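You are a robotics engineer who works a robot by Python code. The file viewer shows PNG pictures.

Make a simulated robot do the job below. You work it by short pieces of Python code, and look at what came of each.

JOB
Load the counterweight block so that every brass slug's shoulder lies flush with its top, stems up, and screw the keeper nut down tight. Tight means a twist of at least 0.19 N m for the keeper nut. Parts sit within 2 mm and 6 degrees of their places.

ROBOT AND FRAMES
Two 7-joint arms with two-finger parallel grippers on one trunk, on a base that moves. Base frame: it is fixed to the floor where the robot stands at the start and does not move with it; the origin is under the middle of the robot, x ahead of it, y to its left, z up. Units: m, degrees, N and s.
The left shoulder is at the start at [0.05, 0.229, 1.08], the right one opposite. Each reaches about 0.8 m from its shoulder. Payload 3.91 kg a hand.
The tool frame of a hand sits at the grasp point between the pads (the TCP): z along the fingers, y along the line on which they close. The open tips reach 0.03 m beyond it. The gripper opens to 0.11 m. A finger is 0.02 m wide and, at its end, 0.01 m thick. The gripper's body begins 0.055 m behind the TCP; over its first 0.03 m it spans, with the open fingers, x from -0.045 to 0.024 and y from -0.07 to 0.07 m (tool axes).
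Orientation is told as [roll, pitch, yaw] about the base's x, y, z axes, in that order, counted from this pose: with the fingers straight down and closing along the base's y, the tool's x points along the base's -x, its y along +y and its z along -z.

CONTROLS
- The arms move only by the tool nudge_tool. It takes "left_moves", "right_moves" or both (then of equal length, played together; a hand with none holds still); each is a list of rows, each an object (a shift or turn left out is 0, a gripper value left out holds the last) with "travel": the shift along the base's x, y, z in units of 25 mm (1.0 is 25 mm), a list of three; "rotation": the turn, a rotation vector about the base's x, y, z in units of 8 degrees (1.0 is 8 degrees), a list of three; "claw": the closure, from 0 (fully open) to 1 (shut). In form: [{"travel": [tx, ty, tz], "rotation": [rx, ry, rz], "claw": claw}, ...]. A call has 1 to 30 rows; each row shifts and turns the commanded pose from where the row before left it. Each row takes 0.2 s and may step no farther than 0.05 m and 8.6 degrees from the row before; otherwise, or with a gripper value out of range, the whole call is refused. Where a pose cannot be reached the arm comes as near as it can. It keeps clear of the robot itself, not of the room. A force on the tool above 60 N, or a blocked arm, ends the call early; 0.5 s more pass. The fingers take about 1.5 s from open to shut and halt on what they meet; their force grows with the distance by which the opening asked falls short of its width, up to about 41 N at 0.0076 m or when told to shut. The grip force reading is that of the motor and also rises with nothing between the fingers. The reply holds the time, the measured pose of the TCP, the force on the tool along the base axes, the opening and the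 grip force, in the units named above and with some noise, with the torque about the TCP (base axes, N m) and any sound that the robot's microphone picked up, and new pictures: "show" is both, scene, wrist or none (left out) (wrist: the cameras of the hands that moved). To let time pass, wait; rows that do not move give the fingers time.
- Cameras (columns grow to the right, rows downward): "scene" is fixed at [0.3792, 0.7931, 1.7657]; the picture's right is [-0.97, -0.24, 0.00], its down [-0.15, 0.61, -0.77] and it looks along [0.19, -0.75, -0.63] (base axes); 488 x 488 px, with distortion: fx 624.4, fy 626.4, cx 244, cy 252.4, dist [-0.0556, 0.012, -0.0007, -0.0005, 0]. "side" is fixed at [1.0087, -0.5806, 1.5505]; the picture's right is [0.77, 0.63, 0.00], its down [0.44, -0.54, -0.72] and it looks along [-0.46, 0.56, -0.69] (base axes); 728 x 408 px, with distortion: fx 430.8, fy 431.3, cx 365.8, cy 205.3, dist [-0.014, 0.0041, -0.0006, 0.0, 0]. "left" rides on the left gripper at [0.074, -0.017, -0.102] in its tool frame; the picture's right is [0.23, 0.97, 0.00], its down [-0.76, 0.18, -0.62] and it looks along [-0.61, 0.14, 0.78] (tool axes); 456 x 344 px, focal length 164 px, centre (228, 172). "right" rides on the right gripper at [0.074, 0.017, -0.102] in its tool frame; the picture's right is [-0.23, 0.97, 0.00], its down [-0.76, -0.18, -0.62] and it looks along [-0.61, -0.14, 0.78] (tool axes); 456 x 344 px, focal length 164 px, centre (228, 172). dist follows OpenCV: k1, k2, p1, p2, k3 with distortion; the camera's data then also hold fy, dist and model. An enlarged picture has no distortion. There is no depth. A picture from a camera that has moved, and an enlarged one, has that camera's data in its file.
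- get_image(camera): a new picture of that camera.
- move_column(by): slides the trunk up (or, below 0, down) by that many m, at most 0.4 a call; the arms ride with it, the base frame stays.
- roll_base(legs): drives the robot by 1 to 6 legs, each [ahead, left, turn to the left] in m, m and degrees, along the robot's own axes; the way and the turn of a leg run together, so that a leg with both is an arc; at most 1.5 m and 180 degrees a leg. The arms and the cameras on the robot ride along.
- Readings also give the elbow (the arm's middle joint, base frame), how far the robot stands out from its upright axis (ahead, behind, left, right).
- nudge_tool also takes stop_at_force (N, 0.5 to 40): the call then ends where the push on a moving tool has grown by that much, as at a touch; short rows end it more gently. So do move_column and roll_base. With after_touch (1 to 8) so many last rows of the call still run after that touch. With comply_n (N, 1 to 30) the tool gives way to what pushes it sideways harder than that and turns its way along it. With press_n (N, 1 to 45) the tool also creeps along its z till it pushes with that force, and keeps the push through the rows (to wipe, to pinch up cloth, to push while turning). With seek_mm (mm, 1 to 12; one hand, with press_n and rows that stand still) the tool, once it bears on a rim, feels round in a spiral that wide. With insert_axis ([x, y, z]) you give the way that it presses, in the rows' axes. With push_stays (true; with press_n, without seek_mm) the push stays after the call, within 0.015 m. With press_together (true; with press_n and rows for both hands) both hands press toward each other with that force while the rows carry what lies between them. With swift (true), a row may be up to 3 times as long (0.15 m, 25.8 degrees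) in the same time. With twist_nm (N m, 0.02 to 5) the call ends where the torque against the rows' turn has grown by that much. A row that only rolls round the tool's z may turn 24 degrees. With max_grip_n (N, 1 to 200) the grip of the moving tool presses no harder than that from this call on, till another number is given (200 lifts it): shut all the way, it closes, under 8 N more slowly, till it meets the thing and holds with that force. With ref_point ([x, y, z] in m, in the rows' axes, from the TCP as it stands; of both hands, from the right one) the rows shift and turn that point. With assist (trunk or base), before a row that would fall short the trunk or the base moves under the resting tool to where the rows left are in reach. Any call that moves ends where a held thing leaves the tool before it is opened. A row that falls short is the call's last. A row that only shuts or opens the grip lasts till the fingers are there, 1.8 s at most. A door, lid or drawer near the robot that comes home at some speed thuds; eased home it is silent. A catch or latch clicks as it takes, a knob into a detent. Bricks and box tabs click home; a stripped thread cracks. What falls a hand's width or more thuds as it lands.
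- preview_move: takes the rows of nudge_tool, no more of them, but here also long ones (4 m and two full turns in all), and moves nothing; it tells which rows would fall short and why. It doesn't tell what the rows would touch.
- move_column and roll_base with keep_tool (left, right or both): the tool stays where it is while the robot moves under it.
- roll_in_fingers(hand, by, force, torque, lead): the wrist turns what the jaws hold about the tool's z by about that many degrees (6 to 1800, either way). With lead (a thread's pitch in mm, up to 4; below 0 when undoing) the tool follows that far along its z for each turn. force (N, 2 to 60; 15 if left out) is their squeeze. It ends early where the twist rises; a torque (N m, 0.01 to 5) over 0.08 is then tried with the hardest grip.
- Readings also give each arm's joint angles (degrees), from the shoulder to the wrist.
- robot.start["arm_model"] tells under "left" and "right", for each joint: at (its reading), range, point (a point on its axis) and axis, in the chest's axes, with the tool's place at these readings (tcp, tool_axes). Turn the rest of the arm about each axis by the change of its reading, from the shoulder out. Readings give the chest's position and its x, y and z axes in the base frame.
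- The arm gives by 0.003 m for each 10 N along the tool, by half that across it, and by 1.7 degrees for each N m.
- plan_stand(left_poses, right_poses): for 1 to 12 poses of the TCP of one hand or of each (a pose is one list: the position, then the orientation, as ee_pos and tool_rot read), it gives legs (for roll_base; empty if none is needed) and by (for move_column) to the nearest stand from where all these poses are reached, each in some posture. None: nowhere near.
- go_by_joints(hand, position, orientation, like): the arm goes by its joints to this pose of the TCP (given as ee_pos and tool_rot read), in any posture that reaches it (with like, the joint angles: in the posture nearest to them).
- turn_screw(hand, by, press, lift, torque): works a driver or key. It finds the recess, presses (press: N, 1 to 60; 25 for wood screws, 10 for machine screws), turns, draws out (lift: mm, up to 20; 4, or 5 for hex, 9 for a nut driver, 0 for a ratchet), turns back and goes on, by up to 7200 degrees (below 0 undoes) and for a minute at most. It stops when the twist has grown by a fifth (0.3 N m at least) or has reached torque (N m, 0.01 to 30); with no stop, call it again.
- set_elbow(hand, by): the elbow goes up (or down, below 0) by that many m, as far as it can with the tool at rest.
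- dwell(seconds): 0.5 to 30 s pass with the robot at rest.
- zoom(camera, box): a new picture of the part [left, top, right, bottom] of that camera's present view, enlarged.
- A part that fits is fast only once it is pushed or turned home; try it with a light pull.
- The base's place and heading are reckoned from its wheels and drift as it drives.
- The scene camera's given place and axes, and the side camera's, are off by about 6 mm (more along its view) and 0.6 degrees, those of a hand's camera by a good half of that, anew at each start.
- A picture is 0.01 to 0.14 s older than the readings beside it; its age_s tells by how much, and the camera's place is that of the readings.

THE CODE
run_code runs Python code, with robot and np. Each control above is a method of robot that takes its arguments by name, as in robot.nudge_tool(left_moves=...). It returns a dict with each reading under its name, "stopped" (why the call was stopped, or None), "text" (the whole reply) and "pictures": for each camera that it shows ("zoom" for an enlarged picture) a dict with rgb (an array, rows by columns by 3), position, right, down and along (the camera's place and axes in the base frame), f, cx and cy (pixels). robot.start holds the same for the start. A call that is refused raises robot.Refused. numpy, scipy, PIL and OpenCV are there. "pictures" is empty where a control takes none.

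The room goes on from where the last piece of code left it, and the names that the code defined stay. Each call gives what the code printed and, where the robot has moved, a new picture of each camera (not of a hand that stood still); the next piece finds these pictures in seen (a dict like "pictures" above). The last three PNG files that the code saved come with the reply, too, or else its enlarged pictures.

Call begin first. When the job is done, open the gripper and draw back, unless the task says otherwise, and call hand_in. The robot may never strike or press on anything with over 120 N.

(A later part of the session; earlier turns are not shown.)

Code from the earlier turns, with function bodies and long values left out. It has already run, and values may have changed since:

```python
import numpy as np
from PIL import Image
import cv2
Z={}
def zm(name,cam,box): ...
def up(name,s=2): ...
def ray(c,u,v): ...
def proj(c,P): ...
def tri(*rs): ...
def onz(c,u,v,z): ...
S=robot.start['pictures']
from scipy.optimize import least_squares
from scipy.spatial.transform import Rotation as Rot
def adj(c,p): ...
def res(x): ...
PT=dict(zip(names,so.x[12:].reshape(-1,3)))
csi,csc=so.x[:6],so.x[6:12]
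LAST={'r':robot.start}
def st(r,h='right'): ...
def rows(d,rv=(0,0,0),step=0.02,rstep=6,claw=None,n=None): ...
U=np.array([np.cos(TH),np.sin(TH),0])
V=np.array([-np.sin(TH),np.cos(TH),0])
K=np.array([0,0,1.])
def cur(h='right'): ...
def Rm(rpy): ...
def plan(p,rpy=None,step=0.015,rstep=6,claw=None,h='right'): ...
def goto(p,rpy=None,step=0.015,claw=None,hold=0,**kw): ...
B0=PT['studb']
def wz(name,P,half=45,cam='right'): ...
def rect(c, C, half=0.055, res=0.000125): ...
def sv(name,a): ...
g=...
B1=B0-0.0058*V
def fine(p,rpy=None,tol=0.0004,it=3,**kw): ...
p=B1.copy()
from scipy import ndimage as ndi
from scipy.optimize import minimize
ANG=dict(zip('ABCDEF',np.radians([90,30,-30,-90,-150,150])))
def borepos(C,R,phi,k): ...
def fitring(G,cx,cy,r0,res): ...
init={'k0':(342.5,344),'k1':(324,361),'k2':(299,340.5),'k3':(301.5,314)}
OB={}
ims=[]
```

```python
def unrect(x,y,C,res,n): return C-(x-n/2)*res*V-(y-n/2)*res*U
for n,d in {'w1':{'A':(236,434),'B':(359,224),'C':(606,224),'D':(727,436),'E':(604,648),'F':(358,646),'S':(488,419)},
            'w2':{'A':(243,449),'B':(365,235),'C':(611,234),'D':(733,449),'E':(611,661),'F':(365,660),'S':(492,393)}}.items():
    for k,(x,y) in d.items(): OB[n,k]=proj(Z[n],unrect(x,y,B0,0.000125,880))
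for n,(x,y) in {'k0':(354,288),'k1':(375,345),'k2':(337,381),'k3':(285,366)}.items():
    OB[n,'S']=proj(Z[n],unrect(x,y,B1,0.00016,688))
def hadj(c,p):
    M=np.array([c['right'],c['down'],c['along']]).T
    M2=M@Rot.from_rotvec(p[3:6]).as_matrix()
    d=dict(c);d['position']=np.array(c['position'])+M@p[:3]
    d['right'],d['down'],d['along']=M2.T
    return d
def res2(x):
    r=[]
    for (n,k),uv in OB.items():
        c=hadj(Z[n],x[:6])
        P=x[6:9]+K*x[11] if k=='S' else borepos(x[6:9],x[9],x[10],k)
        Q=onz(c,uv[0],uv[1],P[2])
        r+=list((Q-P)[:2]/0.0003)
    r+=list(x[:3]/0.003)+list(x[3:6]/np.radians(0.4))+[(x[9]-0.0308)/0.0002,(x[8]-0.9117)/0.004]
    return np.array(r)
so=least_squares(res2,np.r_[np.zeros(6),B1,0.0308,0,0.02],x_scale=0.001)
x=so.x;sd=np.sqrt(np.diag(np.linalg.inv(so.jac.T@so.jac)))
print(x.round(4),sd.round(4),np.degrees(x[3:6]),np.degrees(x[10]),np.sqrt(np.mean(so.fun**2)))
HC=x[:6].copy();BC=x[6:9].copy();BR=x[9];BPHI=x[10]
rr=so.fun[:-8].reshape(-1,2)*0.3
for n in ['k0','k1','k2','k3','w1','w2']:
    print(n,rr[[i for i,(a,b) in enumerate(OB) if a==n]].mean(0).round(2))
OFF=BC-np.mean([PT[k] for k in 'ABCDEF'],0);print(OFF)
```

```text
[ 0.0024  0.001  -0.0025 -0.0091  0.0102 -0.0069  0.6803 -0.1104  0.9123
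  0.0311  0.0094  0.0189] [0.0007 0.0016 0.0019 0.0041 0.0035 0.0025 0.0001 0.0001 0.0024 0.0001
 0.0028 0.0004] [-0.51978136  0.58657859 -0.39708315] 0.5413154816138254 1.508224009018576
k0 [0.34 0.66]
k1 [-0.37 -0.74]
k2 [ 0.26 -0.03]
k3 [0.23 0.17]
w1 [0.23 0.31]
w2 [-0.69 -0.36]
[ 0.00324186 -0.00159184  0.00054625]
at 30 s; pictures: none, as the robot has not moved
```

```python
CMD={'p':cur()[0]+np.array([0.00125,0,0.0007]),'R':Rm([0,0.1,-155.2])}
def sync():
    p,r=cur();CMD['p']=p.copy();CMD['R']=Rm(r)
def mv(p=None,yaw=None,step=0.012,rstep=6,claw=None,hold=2,rpy=None,**kw):
    p=CMD['p'] if p is None else np.array(p,float)
    R=CMD['R'] if yaw is None else Rm([0,0,yaw])
    if rpy is not None:R=Rm(rpy)
    d=p-CMD['p'];rv=np.degrees((R*CMD['R'].inv()).as_rotvec())
    n=max(1,int(np.ceil(np.linalg.norm(d)/step)),int(np.ceil(np.linalg.norm(rv)/rstep)))
    n=min(n,30-hold)
    m=rows(d,rv,n=n,claw=claw)+[{} for _ in range(hold)]
    r=st(robot.nudge_tool(right_moves=m,**kw))
    if r['stopped']: sync();print('  STOPPED, synced')
    else:
        CMD['p']=p.copy();CMD['R']=R
        print('   err mm',((cur()[0]-p)*1000).round(1))
    return r
def claw_for(w): return float(1-w/0.11)
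def grip(w,**kw):
    return st(robot.nudge_tool(right_moves=[{'claw':1.0 if w<=0 else claw_for(w)},{},{}],**kw))
p=BC.copy();p[2]=0.985
mv(p,24.7-90)
grip(0.018)
zm('f_si','side',[320,180,462,260]);up('f_si')
zm('f_sc','scene',[155,225,245,315]);up('f_sc')
```

```text
t 33.0 stop: None pos [0.6811, -0.1099, 0.9843] rot [0.0, 0.2, -65.0] F [0.8, -0.1, 0.3] T [0.01, -0.02, 0.02] w 0.1102 g 0.1
   err mm [ 0.8  0.5 -0.7]
t 35.0 stop: None pos [0.6811, -0.1099, 0.9843] rot [0.0, 0.2, -65.1] F [0.1, -1.2, -0.5] T [0.0, -0.02, -0.02] w 0.018 g 0.0
at 35 s; pictures: scene, right, side, f_si.png, f_sc.png
```

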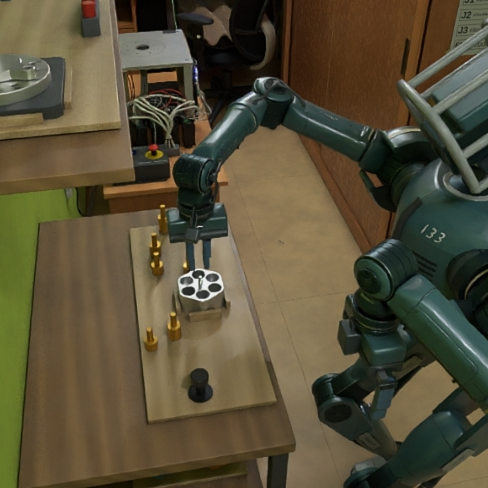

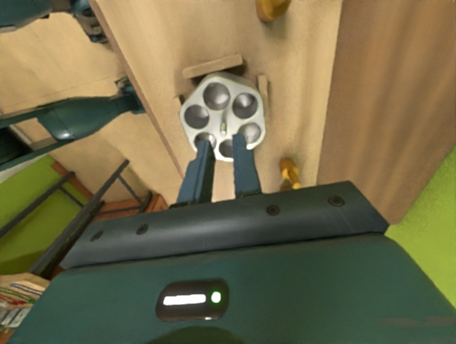

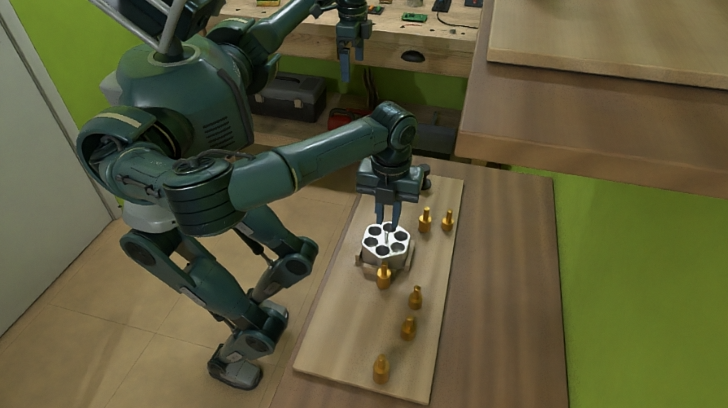

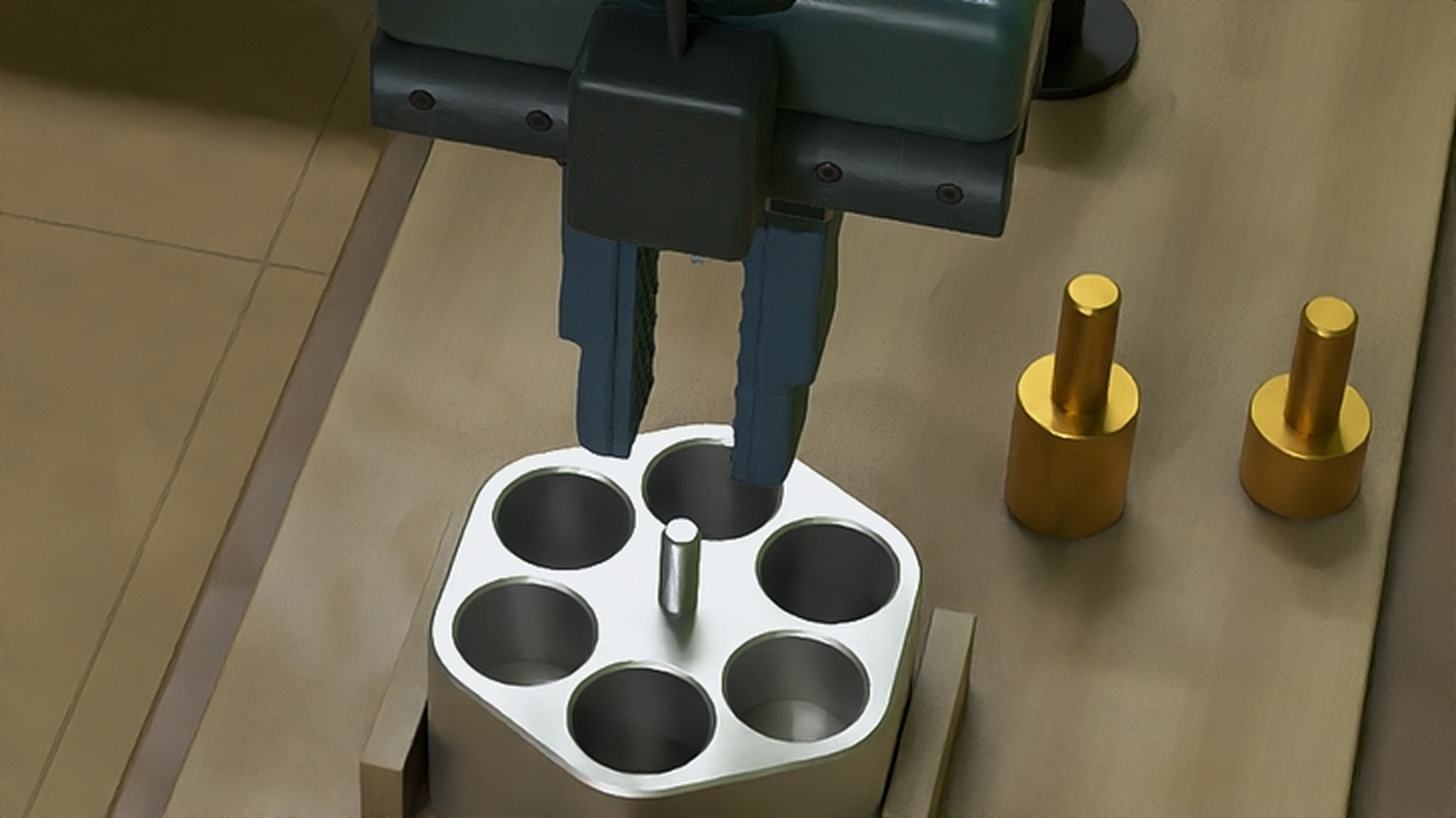

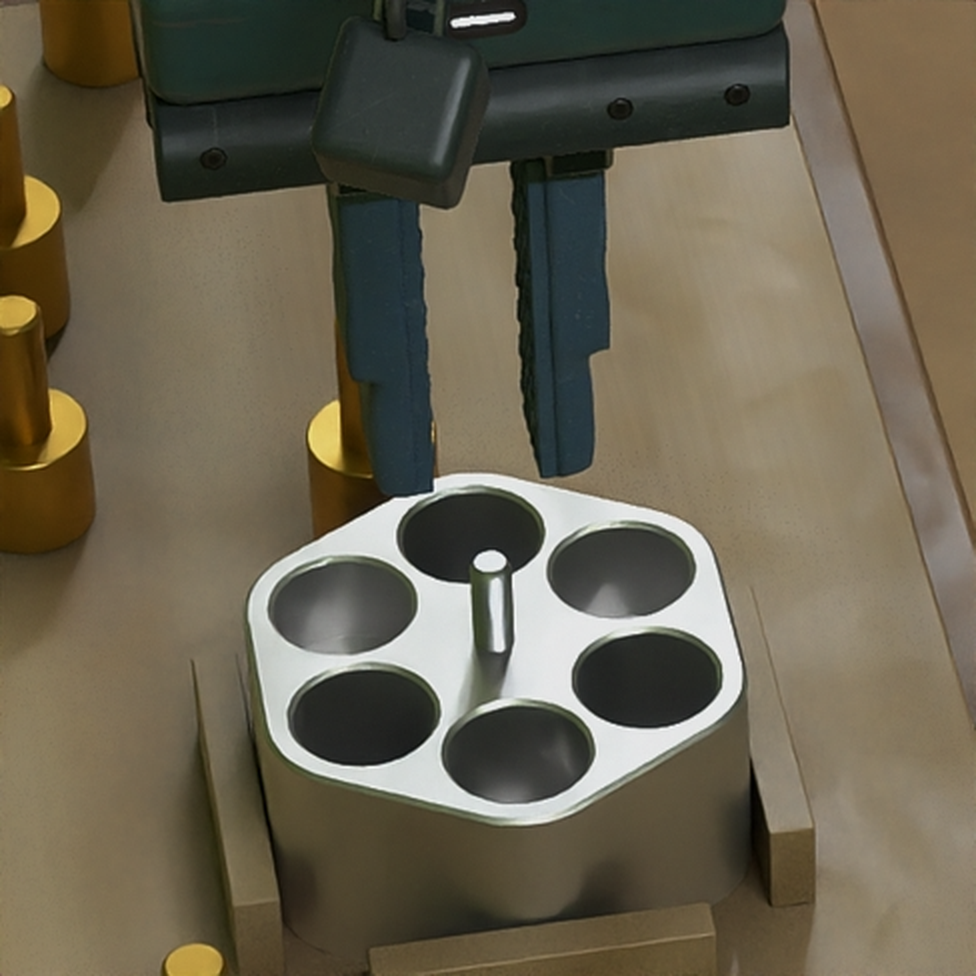

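```python
def fx(n):
    c=adj(Z[n],csi if n.endswith('si') else csc);c['position']=c['position']+OFF;return c
tcp=cur()[0]
for n,pts,sv_ in (('f_si',[(628,458),(733,484)],-0.009),('f_sc',[(433,491),(541,477)],0.009)):
    for u,v in pts:
        o,d=ray(fx(n),u/2,v/2);t=((tcp-o)@V+sv_)/(d@V);P=o+t*d
        print(n,'u',round((P-tcp)@U,4),'z',round(P[2]-tcp[2],4))
SL={s:PT[f's{s}s']+OFF for s in range(1,7)}
Y0=24.7
p=SL[4].copy();p[2]=0.99
print(robot.preview_move(right_moves=plan(p,[0,0,Y0]))['text'])
mv(CMD['p']+K*0.02)
mv(p+K*0.015,Y0,claw=claw_for(0.04))
def circ(vis,c,C,r,col=(255,0,0),s=2):
    th=np.linspace(0,2*np.pi,90)
    P=C+r*(np.cos(th)[:,None]*U+np.sin(th)[:,None]*V)
    uv=proj(c,P)*s-0.5
    cv2.polylines(vis,[np.round(uv*16).astype(np.int32)],True,col,1,cv2.LINE_AA,4)
def big(c,s=2): return np.array(Image.fromarray(c['rgb'].astype(np.uint8)).resize((c['rgb'].shape[1]*s,c['rgb'].shape[0]*s),Image.LANCZOS))
def lookslug(name,S,half=29):
    c=hadj(wz(name,S+K*0.01,half=half),HC);vis=big(c)
    circ(vis,c,S,0.0128);circ(vis,c,S+K*0.03,0.0057);sv(name,vis);return c
c=lookslug('g4',SL[4])
```

```text
f_si u -0.0101 z -0.0259
f_si u 0.01 z -0.0275
f_sc u 0.0098 z -0.0255
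f_sc u -0.0101 z -0.0254
every row is in reach
t 35.9 stop: None pos [0.6789, -0.1119, 1.005] rot [0.0, 0.2, -65.0] F [0.5, -0.1, 0.3] T [0.0, 0.0, -0.01] w 0.018 g 0.1
   err mm [-1.4 -1.5  0. ]
t 40.8 stop: None pos [0.8339, -0.3218, 1.0053] rot [0.2, 0.2, 24.6] F [0.2, 0.8, 0.7] T [-0.01, 0.02, 0.01] w 0.0402 g 0.1
   err mm [-0.1  0.6  0.3]
at 41 s; pictures: scene, right, side, g4.png
```

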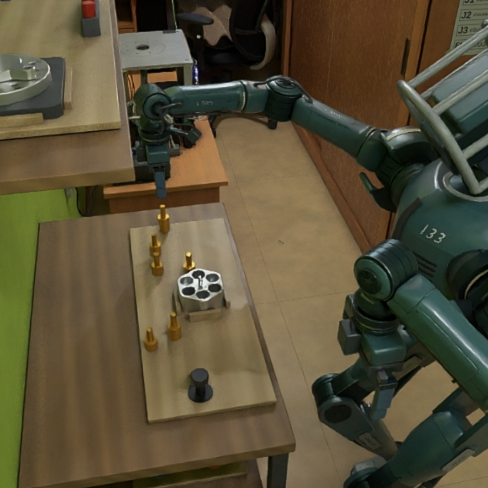

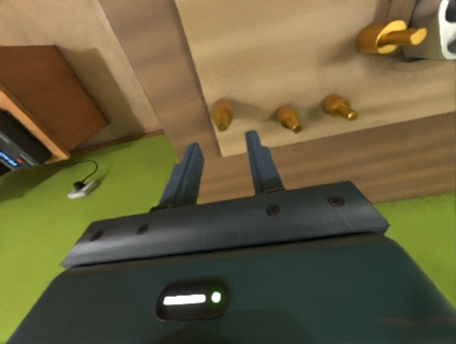

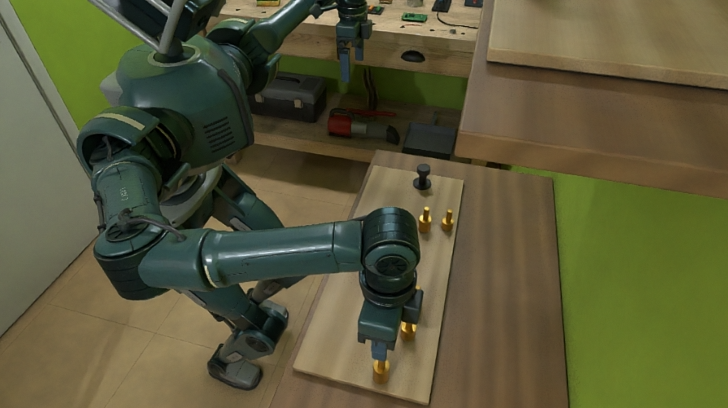

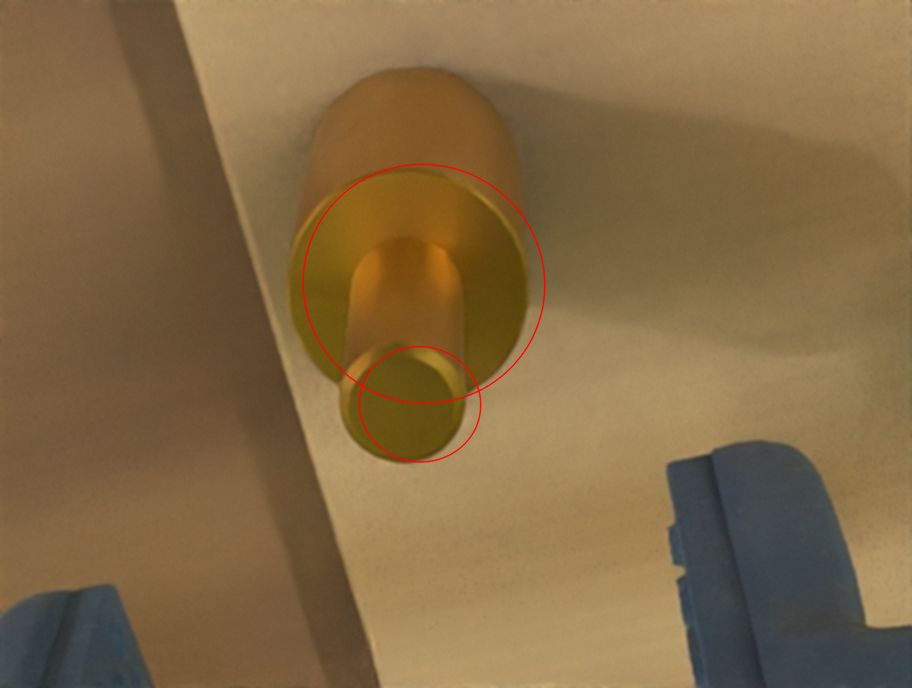

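```python
a=onz(c,409/2,285/2,SL[4][2]);b=onz(c,407/2,409/2,SL[4][2]+0.03);print(a,b,SL[4])
SL[4][:2]=(a[:2]+b[:2])/2
GH=0.035
mv(SL[4]+K*0.07,claw=claw_for(0.034))
mv(SL[4]+K*GH,step=0.006,stop_at_force=6)
c=lookslug('g4b',SL[4],half=32)
def fz(name,cam,P,half=None,s=2):
    c0=dict(S[cam]);c0=adj(c0,csi if cam=='side' else csc);c0['position']=c0['position']+OFF
    u,v=proj(c0,P);H,W=c0['rgb'].shape[:2]
    half=half or H/12;hw=half*W/H
    u=min(max(u,hw),W-hw);v=min(max(v,half),H-half)
    zm(name,cam,[int(u-hw),int(v-half),int(u+hw),int(v+half)]);up(name,s)
    return fx(name)
cs=fz('g4_si','side',SL[4]+K*0.01)
```

```text
[ 0.83396523 -0.3240442   0.90606333] [ 0.83460854 -0.32354777  0.93606333] [ 0.83399811 -0.32242077  0.90606333]
t 41.9 stop: None pos [0.8332, -0.3237, 0.9753] rot [0.1, 0.1, 25.0] F [-0.5, -0.5, 0.6] T [0.01, 0.01, -0.02] w 0.0341 g 0.2
   err mm [-1.1  0.1 -0.8]
t 43.8 stop: None pos [0.8331, -0.3227, 0.9414] rot [0.2, 0.3, 25.0] F [-0.7, 0.1, -0.1] T [0.04, -0.01, 0.02] w 0.0341 g 0.1
   err mm [-1.2  1.1  0.3]
at 44 s; pictures: scene, right, side, g4b.png, g4_si.png
```

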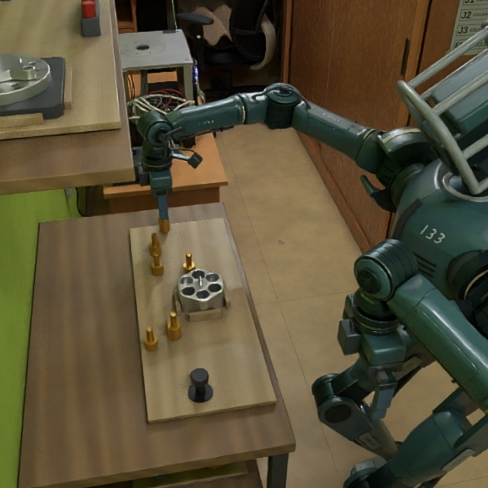

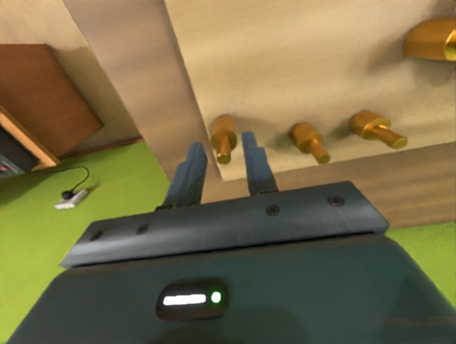

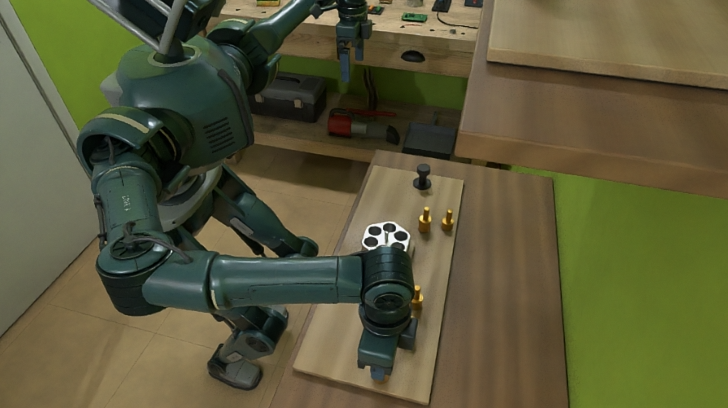

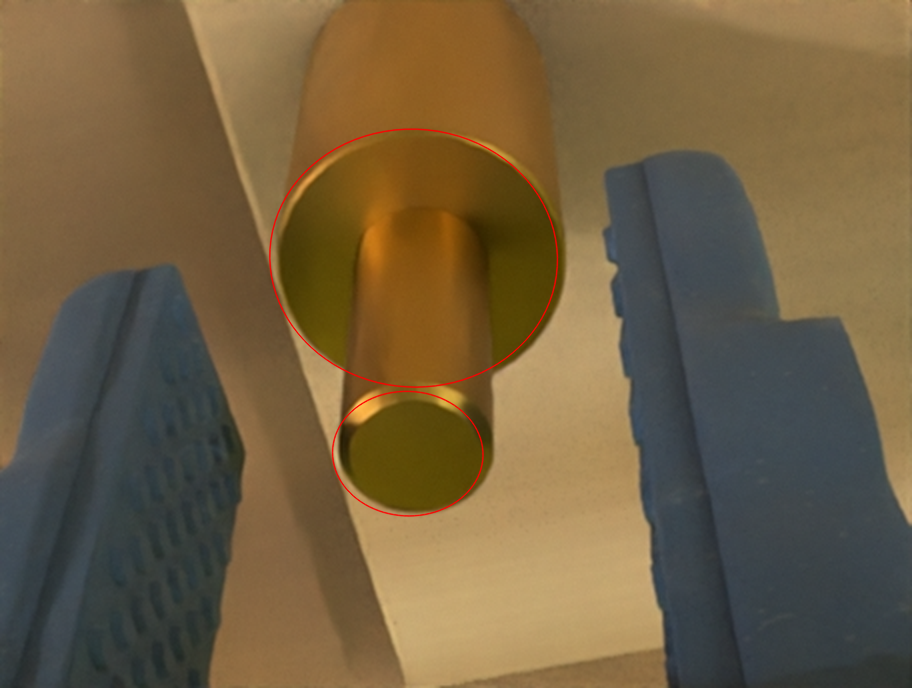

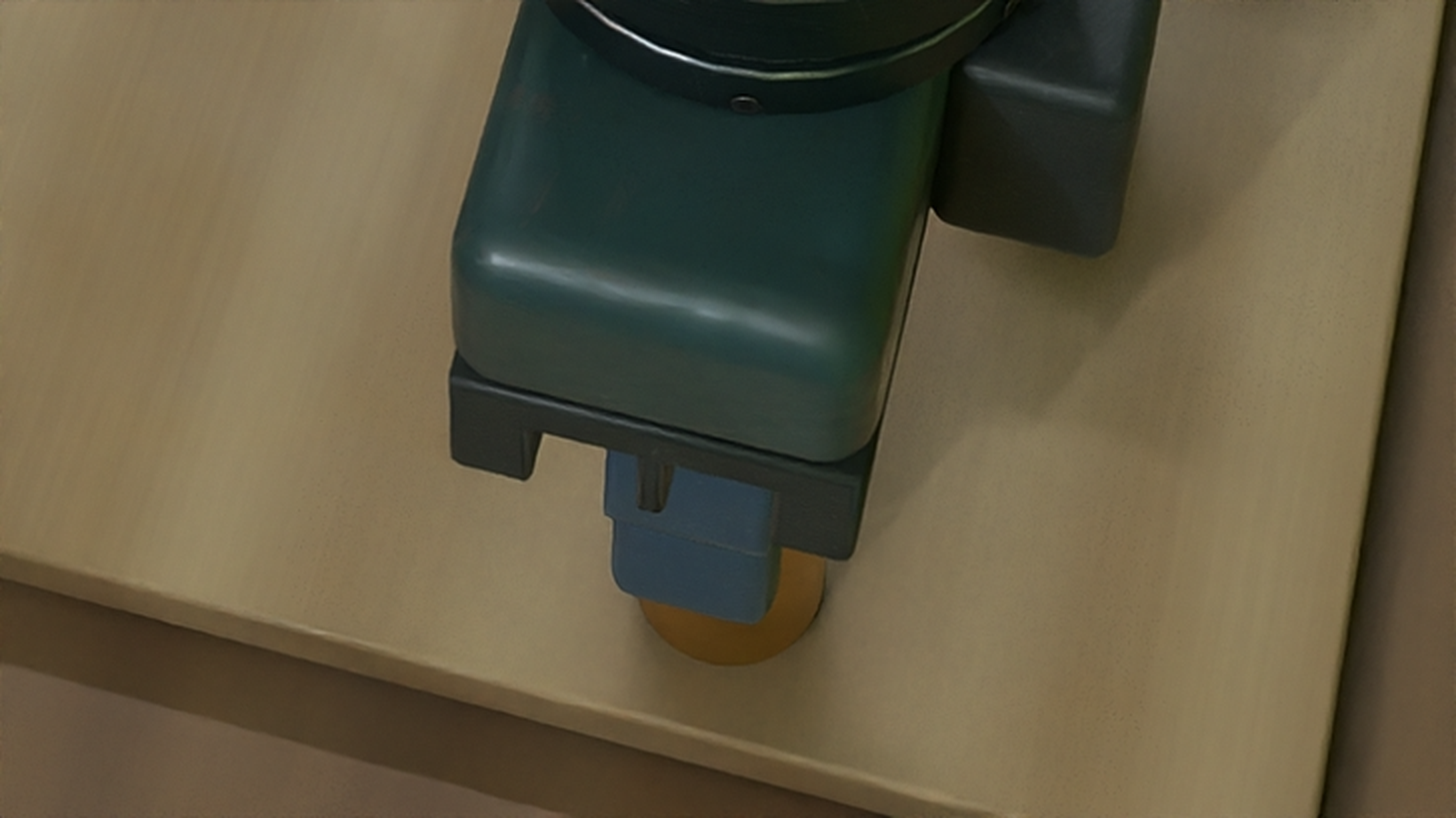

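```python
grip(0.018)
grip(0,max_grip_n=30)
G={}
G[4]=cur()[0].copy()
CMD['R']=Rm([0.1,0.2,Y0+0.2])
mv(CMD['p']+K*0.015,step=0.005,hold=0)
p=CMD['p'].copy();p[2]=1.01
mv(p,Y0,step=0.012)
def toolR():
    return Rm(cur()[1]).as_matrix()
def lookheld(name,off,L,half=36):
    R=toolR();Sh=cur()[0]+R@off
    c=hadj(wz(name,Sh-K*0.003,half=half),HC);vis=big(c)
    circ(vis,c,Sh,0.0128);circ(vis,c,Sh+R@K*0.03,0.0057);circ(vis,c,Sh-R@K*L,0.0128,(0,255,0));sv(name,vis);return c
LEN={6:0.0185,2:0.0225,3:0.0265,5:0.0305,1:0.0345,4:0.0385}
c=lookheld('h4',np.array([0,0,SL[4][2]-G[4][2]]),LEN[4])
```

```text
t 44.8 stop: None pos [0.8342, -0.3236, 0.9419] rot [0.2, 0.3, 25.0] F [-0.4, 0.1, 0.4] T [0.01, -0.02, 0.02] w 0.0184 g 0.0
t 45.8 stop: None pos [0.8342, -0.3237, 0.9418] rot [0.1, 0.3, 25.0] F [0.9, -0.5, -0.1] T [0.0, 0.03, 0.01] w 0.0112 g 26.0
t 46.9 stop: None pos [0.8337, -0.3229, 0.9574] rot [0.2, 0.3, 25.0] F [0.6, -0.2, -2.3] T [0.01, -0.01, 0.0] w 0.0112 g 26.3
   err mm [-0.6  0.9  1.3]
t 48.4 stop: None pos [0.8337, -0.3225, 1.0087] rot [0.1, -0.2, 24.4] F [0.5, 0.2, -1.7] T [-0.01, 0.02, 0.03] w 0.0112 g 26.0
   err mm [-0.6  1.3 -1.3]
at 48 s; pictures: scene, right, side, h4.png
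```

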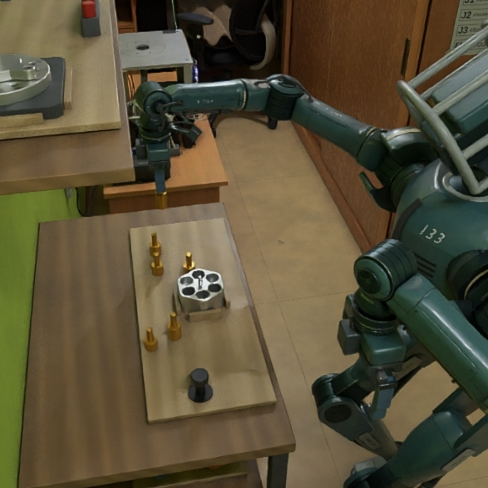

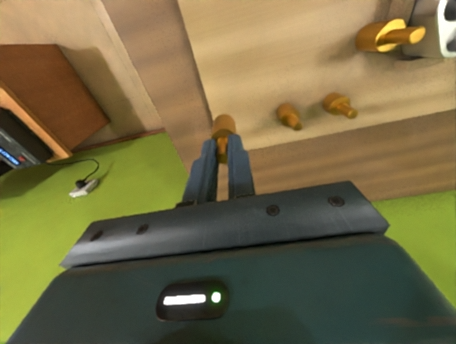

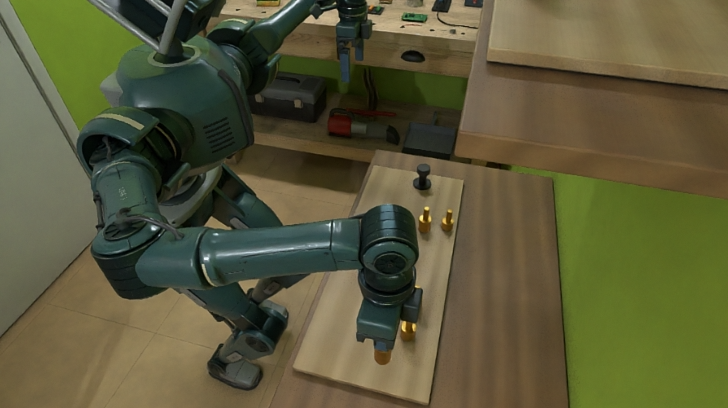

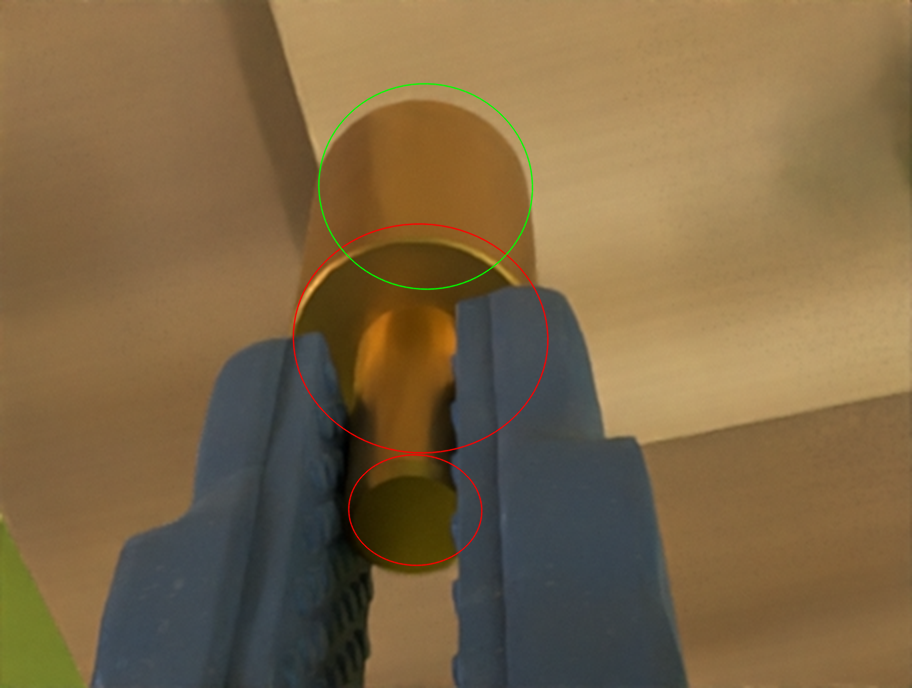

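```python
BO={k:borepos(BC,BR,BPHI,k) for k in 'ABCDEF'}
off=0.0013*U-0.0003*V+K*(SL[4][2]-G[4][2])
p=CMD['p'].copy();p[2]=1.03;mv(p,hold=0)
t=BO['B']-off;t[2]=1.03
mv(t,Y0,step=0.015,hold=0)
t[2]=BC[2]+LEN[4]-off[2]+0.004
mv(t,step=0.008,stop_at_force=5)
def lookbore(name,off,L,k,half=48):
    R=toolR();Sh=cur()[0]+R@off;Bt=Sh-R@K*L
    c=hadj(wz(name,BO[k]*0.6+BC*0.4+K*0.008,half=half),HC);vis=big(c,3)
    circ(vis,c,Sh,0.0125,s=3);circ(vis,c,Bt,0.0125,(0,255,0),s=3)
    for kk in BO:circ(vis,c,BO[kk],0.0141,(0,255,255),s=3)
    sv(name,vis)
    e=Bt-BO[k];print('model: bottom - bore (u,v,z) mm',round(e@U*1000,1),round(e@V*1000,1),round(e[2]*1000,1))
    return c
c=lookbore('i4',off,LEN[4],'B')
fz('i4_sc','scene',BO['B']+K*0.01,s=2);fz('i4_si','side',BO['B']+K*0.01,s=2);
```

```text
t 49.3 stop: None pos [0.8332, -0.3245, 1.0291] rot [0.0, 0.0, 24.5] F [0.8, 0.3, -1.2] T [0.02, -0.01, 0.0] w 0.0112 g 26.5
   err mm [-1.1 -0.7 -0.9]
t 53.5 stop: None pos [0.6958, -0.0838, 1.0305] rot [-0.1, 0.0, 24.5] F [-0.1, 1.2, -1.2] T [-0.02, 0.04, -0.02] w 0.0112 g 26.4
   err mm [-1.   1.3  0.5]
t 55.6 stop: None pos [0.6967, -0.0835, 0.9912] rot [-0.1, 0.0, 24.5] F [0.0, 1.0, -2.0] T [0.02, 0.04, 0.0] w 0.0112 g 26.3
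   err mm [-0.1  1.6  0.7]
model: bottom - bore (u,v,z) mm 0.6 1.9 4.7
at 56 s; pictures: scene, right, side, i4.png, i4_sc.png, i4_si.png
```

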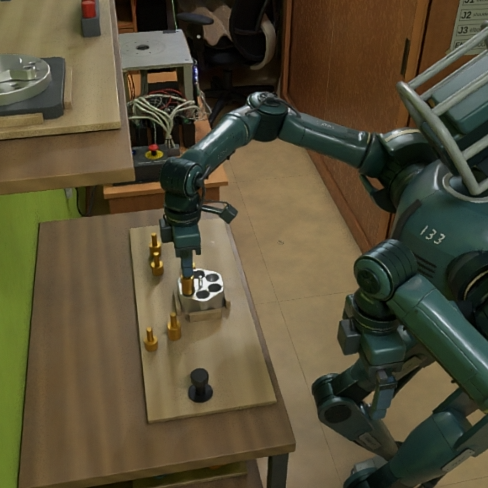

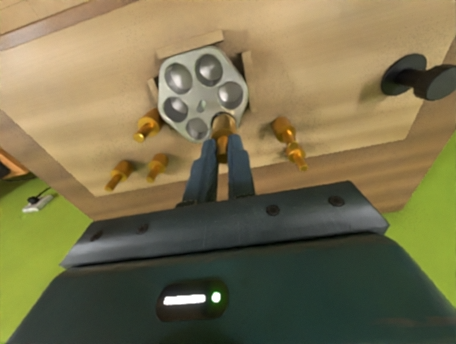

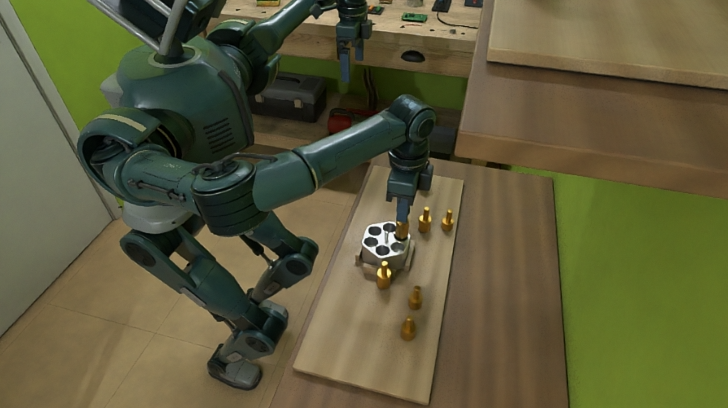

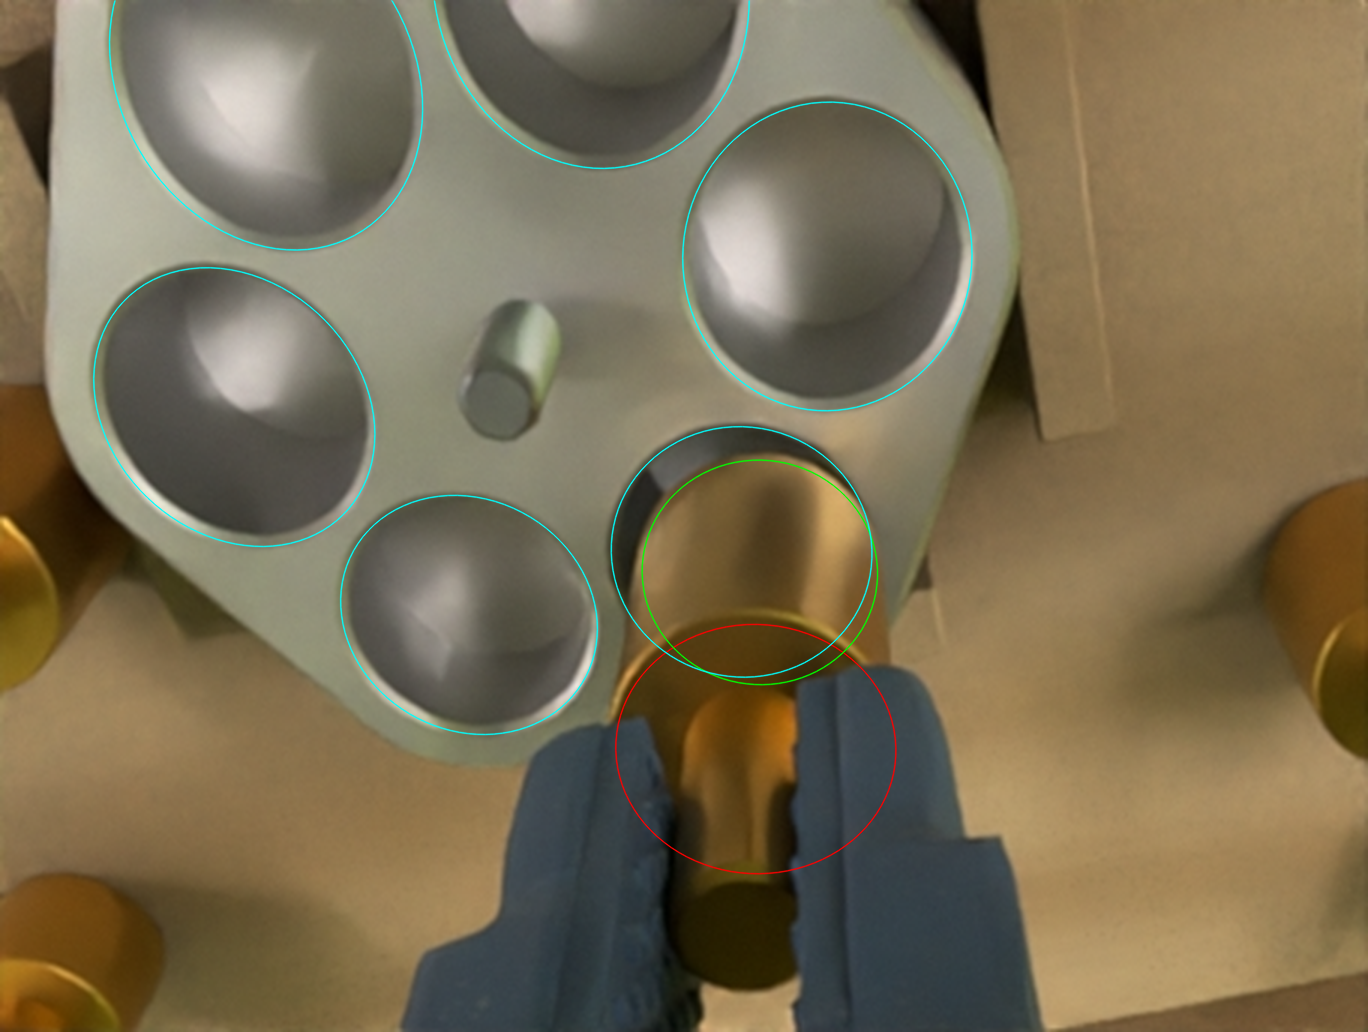

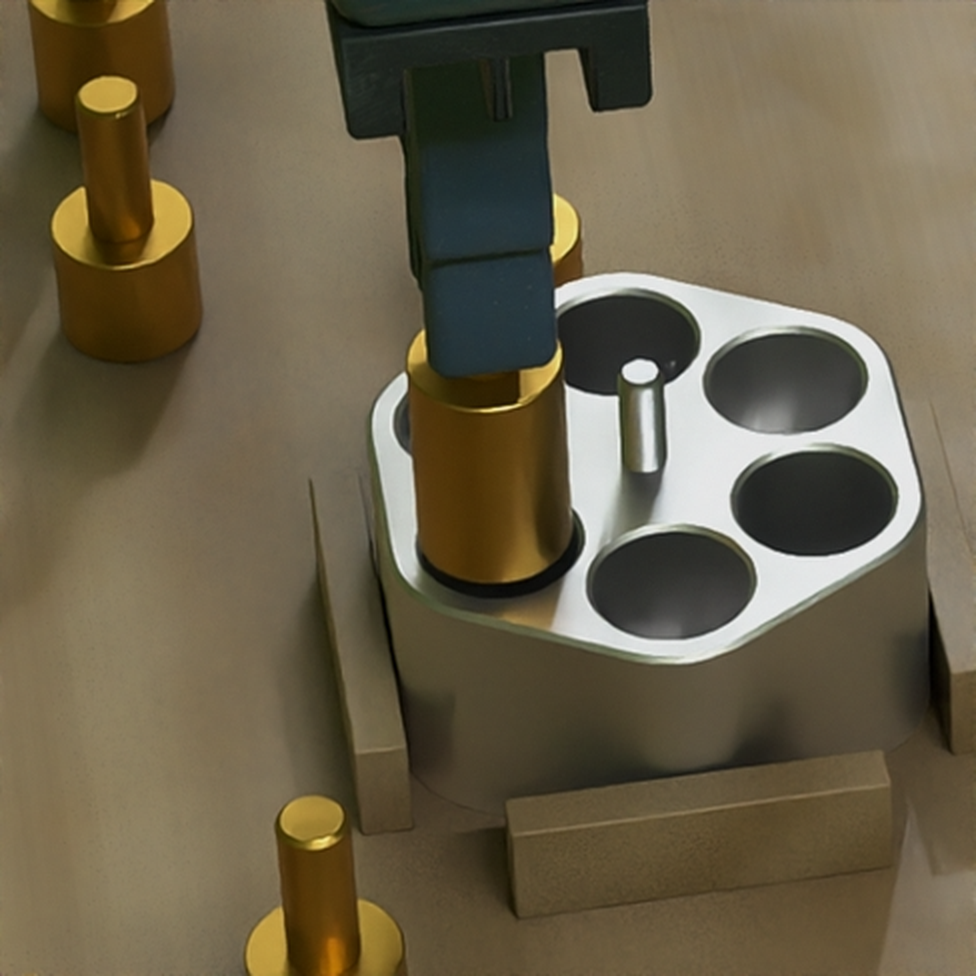

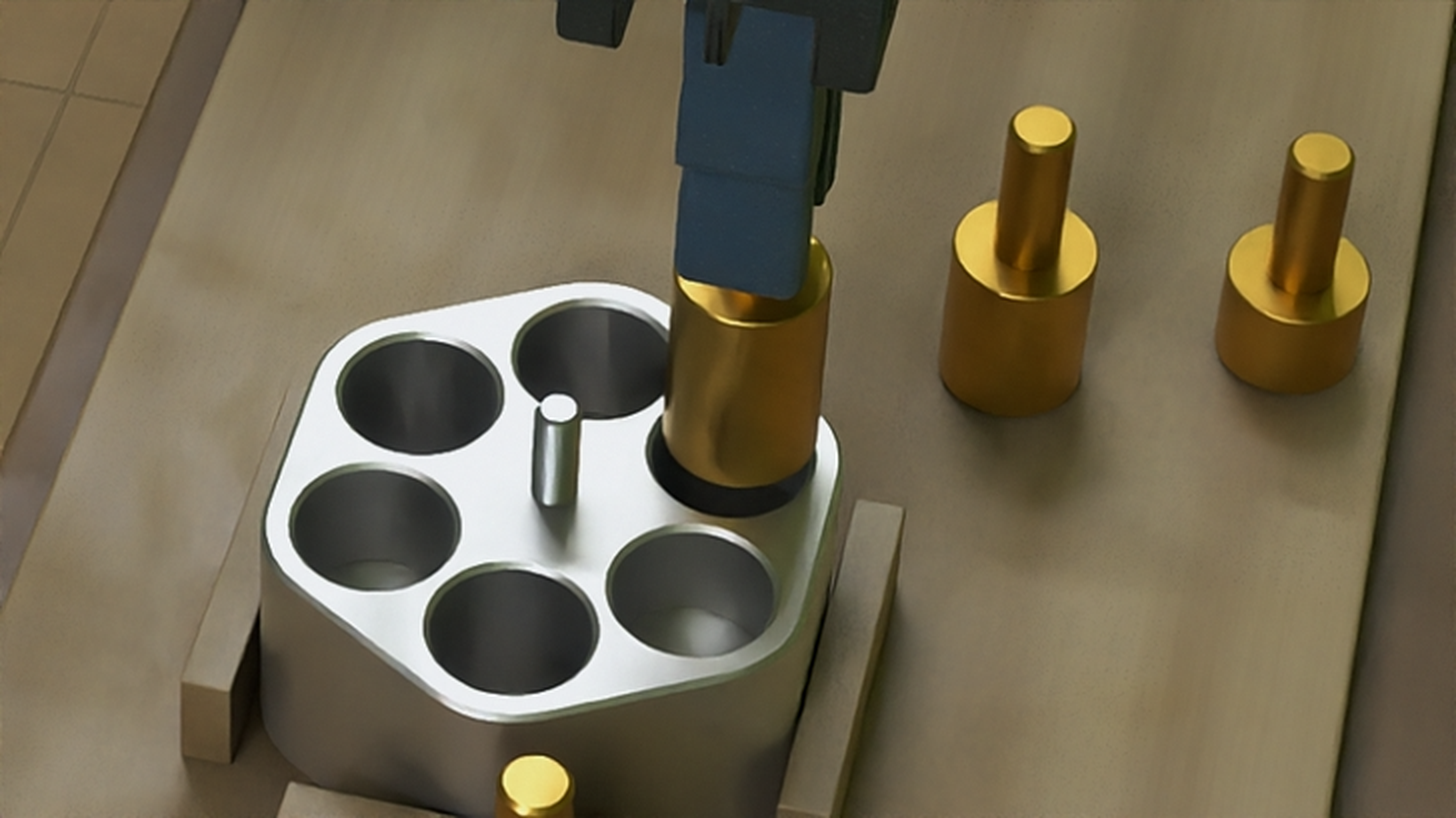

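```python
CMD['p']=CMD['p']+np.array([-0.0005,0.0009,0])
off=0.0009*U-0.0004*V+K*(SL[4][2]-G[4][2])
def err(k,L,off):
    R=toolR();Bt=cur()[0]+R@(off-K*L);e=Bt-BO[k]
    print('   bottom - bore (u,v,z) mm',round(e@U*1000,1),round(e@V*1000,1),round(e[2]*1000,1),' shoulder over top',round((e[2]+L)*1000,1));return e
t=BO['B']-off;t[2]=BC[2]+LEN[4]-off[2]+0.002
mv(t,step=0.001,stop_at_force=4);err('B',LEN[4],off)
t[2]-=0.008
r=mv(t,step=0.001,stop_at_force=4);err('B',LEN[4],off);print(r.get('right_mean force'))
```

```text
t 56.9 stop: None pos [0.6987, -0.0836, 0.9885] rot [-0.1, -0.1, 24.6] F [0.1, 0.6, -1.4] T [0.01, 0.02, 0.0] w 0.0112 g 26.6
   err mm [ 1.6  1.3 -0. ]
   bottom - bore (u,v,z) mm 2.2 0.7 2.0  shoulder over top 40.5
t 58.9 stop: stopped in row 7 (right hand): the force on the tool changed by as much as was asked; the commanded pose now lies on the row's line, as far along as the tool got pos [0.6964, -0.0845, 0.9852] rot [-0.2, 0.0, 24.4] F [-0.6, -1.3, -2.2] T [-0.1, 0.04, -0.01] w 0.0112 g 26.6
  STOPPED, synced
   bottom - bore (u,v,z) mm -0.4 0.8 -1.3  shoulder over top 37.2
None
at 59 s; pictures: scene, right, side
```

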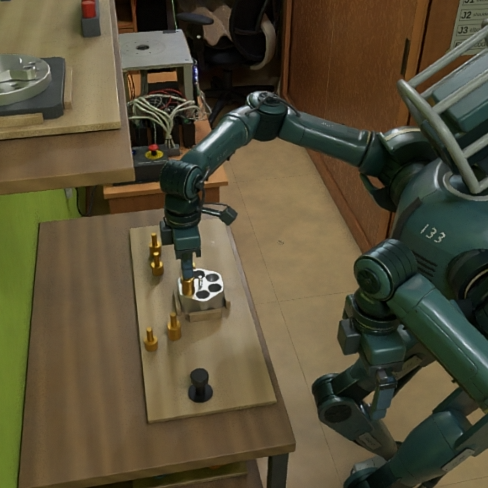

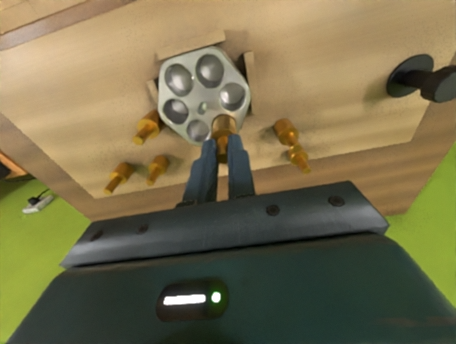

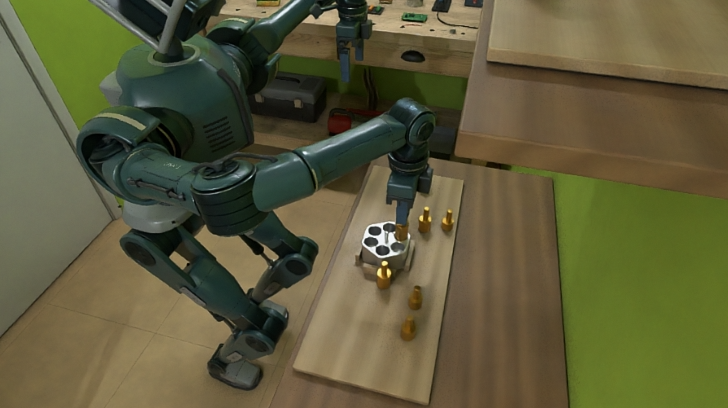

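```python
CMD['p']=np.array([t[0],t[1],cur()[0][2]]);CMD['R']=Rm([0,0,Y0])
def mv(p=None,yaw=None,step=0.012,rstep=6,claw=None,hold=2,rpy=None,**kw):
    p0=CMD['p'].copy();R0=CMD['R']
    p=p0 if p is None else np.array(p,float)
    R=R0 if yaw is None else Rm([0,0,yaw])
    if rpy is not None:R=Rm(rpy)
    d=p-p0;rv=np.degrees((R*R0.inv()).as_rotvec())
    n=max(1,int(np.ceil(np.linalg.norm(d)/step)),int(np.ceil(np.linalg.norm(rv)/rstep)))
    n=min(n,30-hold)
    m=rows(d,rv,n=n,claw=claw)+[{} for _ in range(hold)]
    r=st(robot.nudge_tool(right_moves=m,**kw))
    if r['stopped']:
        if "row's line" in r['stopped'] and np.linalg.norm(d)>1e-5:
            f=np.clip((cur()[0]-p0)@d/(d@d),-1,1);CMD['p']=p0+f*d;CMD['R']=Rot.from_rotvec(np.radians(rv)*max(f,0))*R0
        else: sync()
    else:
        CMD['p']=p.copy();CMD['R']=R
    print('   err mm',((cur()[0]-CMD['p'])*1000).round(1),'meanF',r.get('right_mean force'))
    return r
c=lookbore('i4',off,LEN[4],'B')
t=CMD['p']-0.0008*V
mv(t,hold=3);err('B',LEN[4],off)
t[2]-=0.007
r=mv(t,step=0.001,stop_at_force=8);err('B',LEN[4],off)
```

```text
model: bottom - bore (u,v,z) mm -0.4 0.8 -1.3
t 59.7 stop: None pos [0.6969, -0.0847, 0.9854] rot [0.0, 0.2, 24.5] F [-2.0, -1.6, -2.0] T [-0.13, 0.15, -0.04] w 0.0112 g 26.4
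   err mm [-0.5  0.9  0.2] meanF [-1.45, -1.89, -2.17]
   bottom - bore (u,v,z) mm -0.3 0.6 -1.1  shoulder over top 37.4
t 61.9 stop: None pos [0.698, -0.0845, 0.9782] rot [0.1, 0.2, 24.5] F [-2.5, -1.5, -1.3] T [-0.08, 0.16, 0.01] w 0.0112 g 26.3
   err mm [0.6 1.1 0. ] meanF [-2.88, -0.98, -1.08]
   bottom - bore (u,v,z) mm 0.8 0.5 -8.3  shoulder over top 30.2
at 62 s; pictures: scene, right, side, i4.png
```

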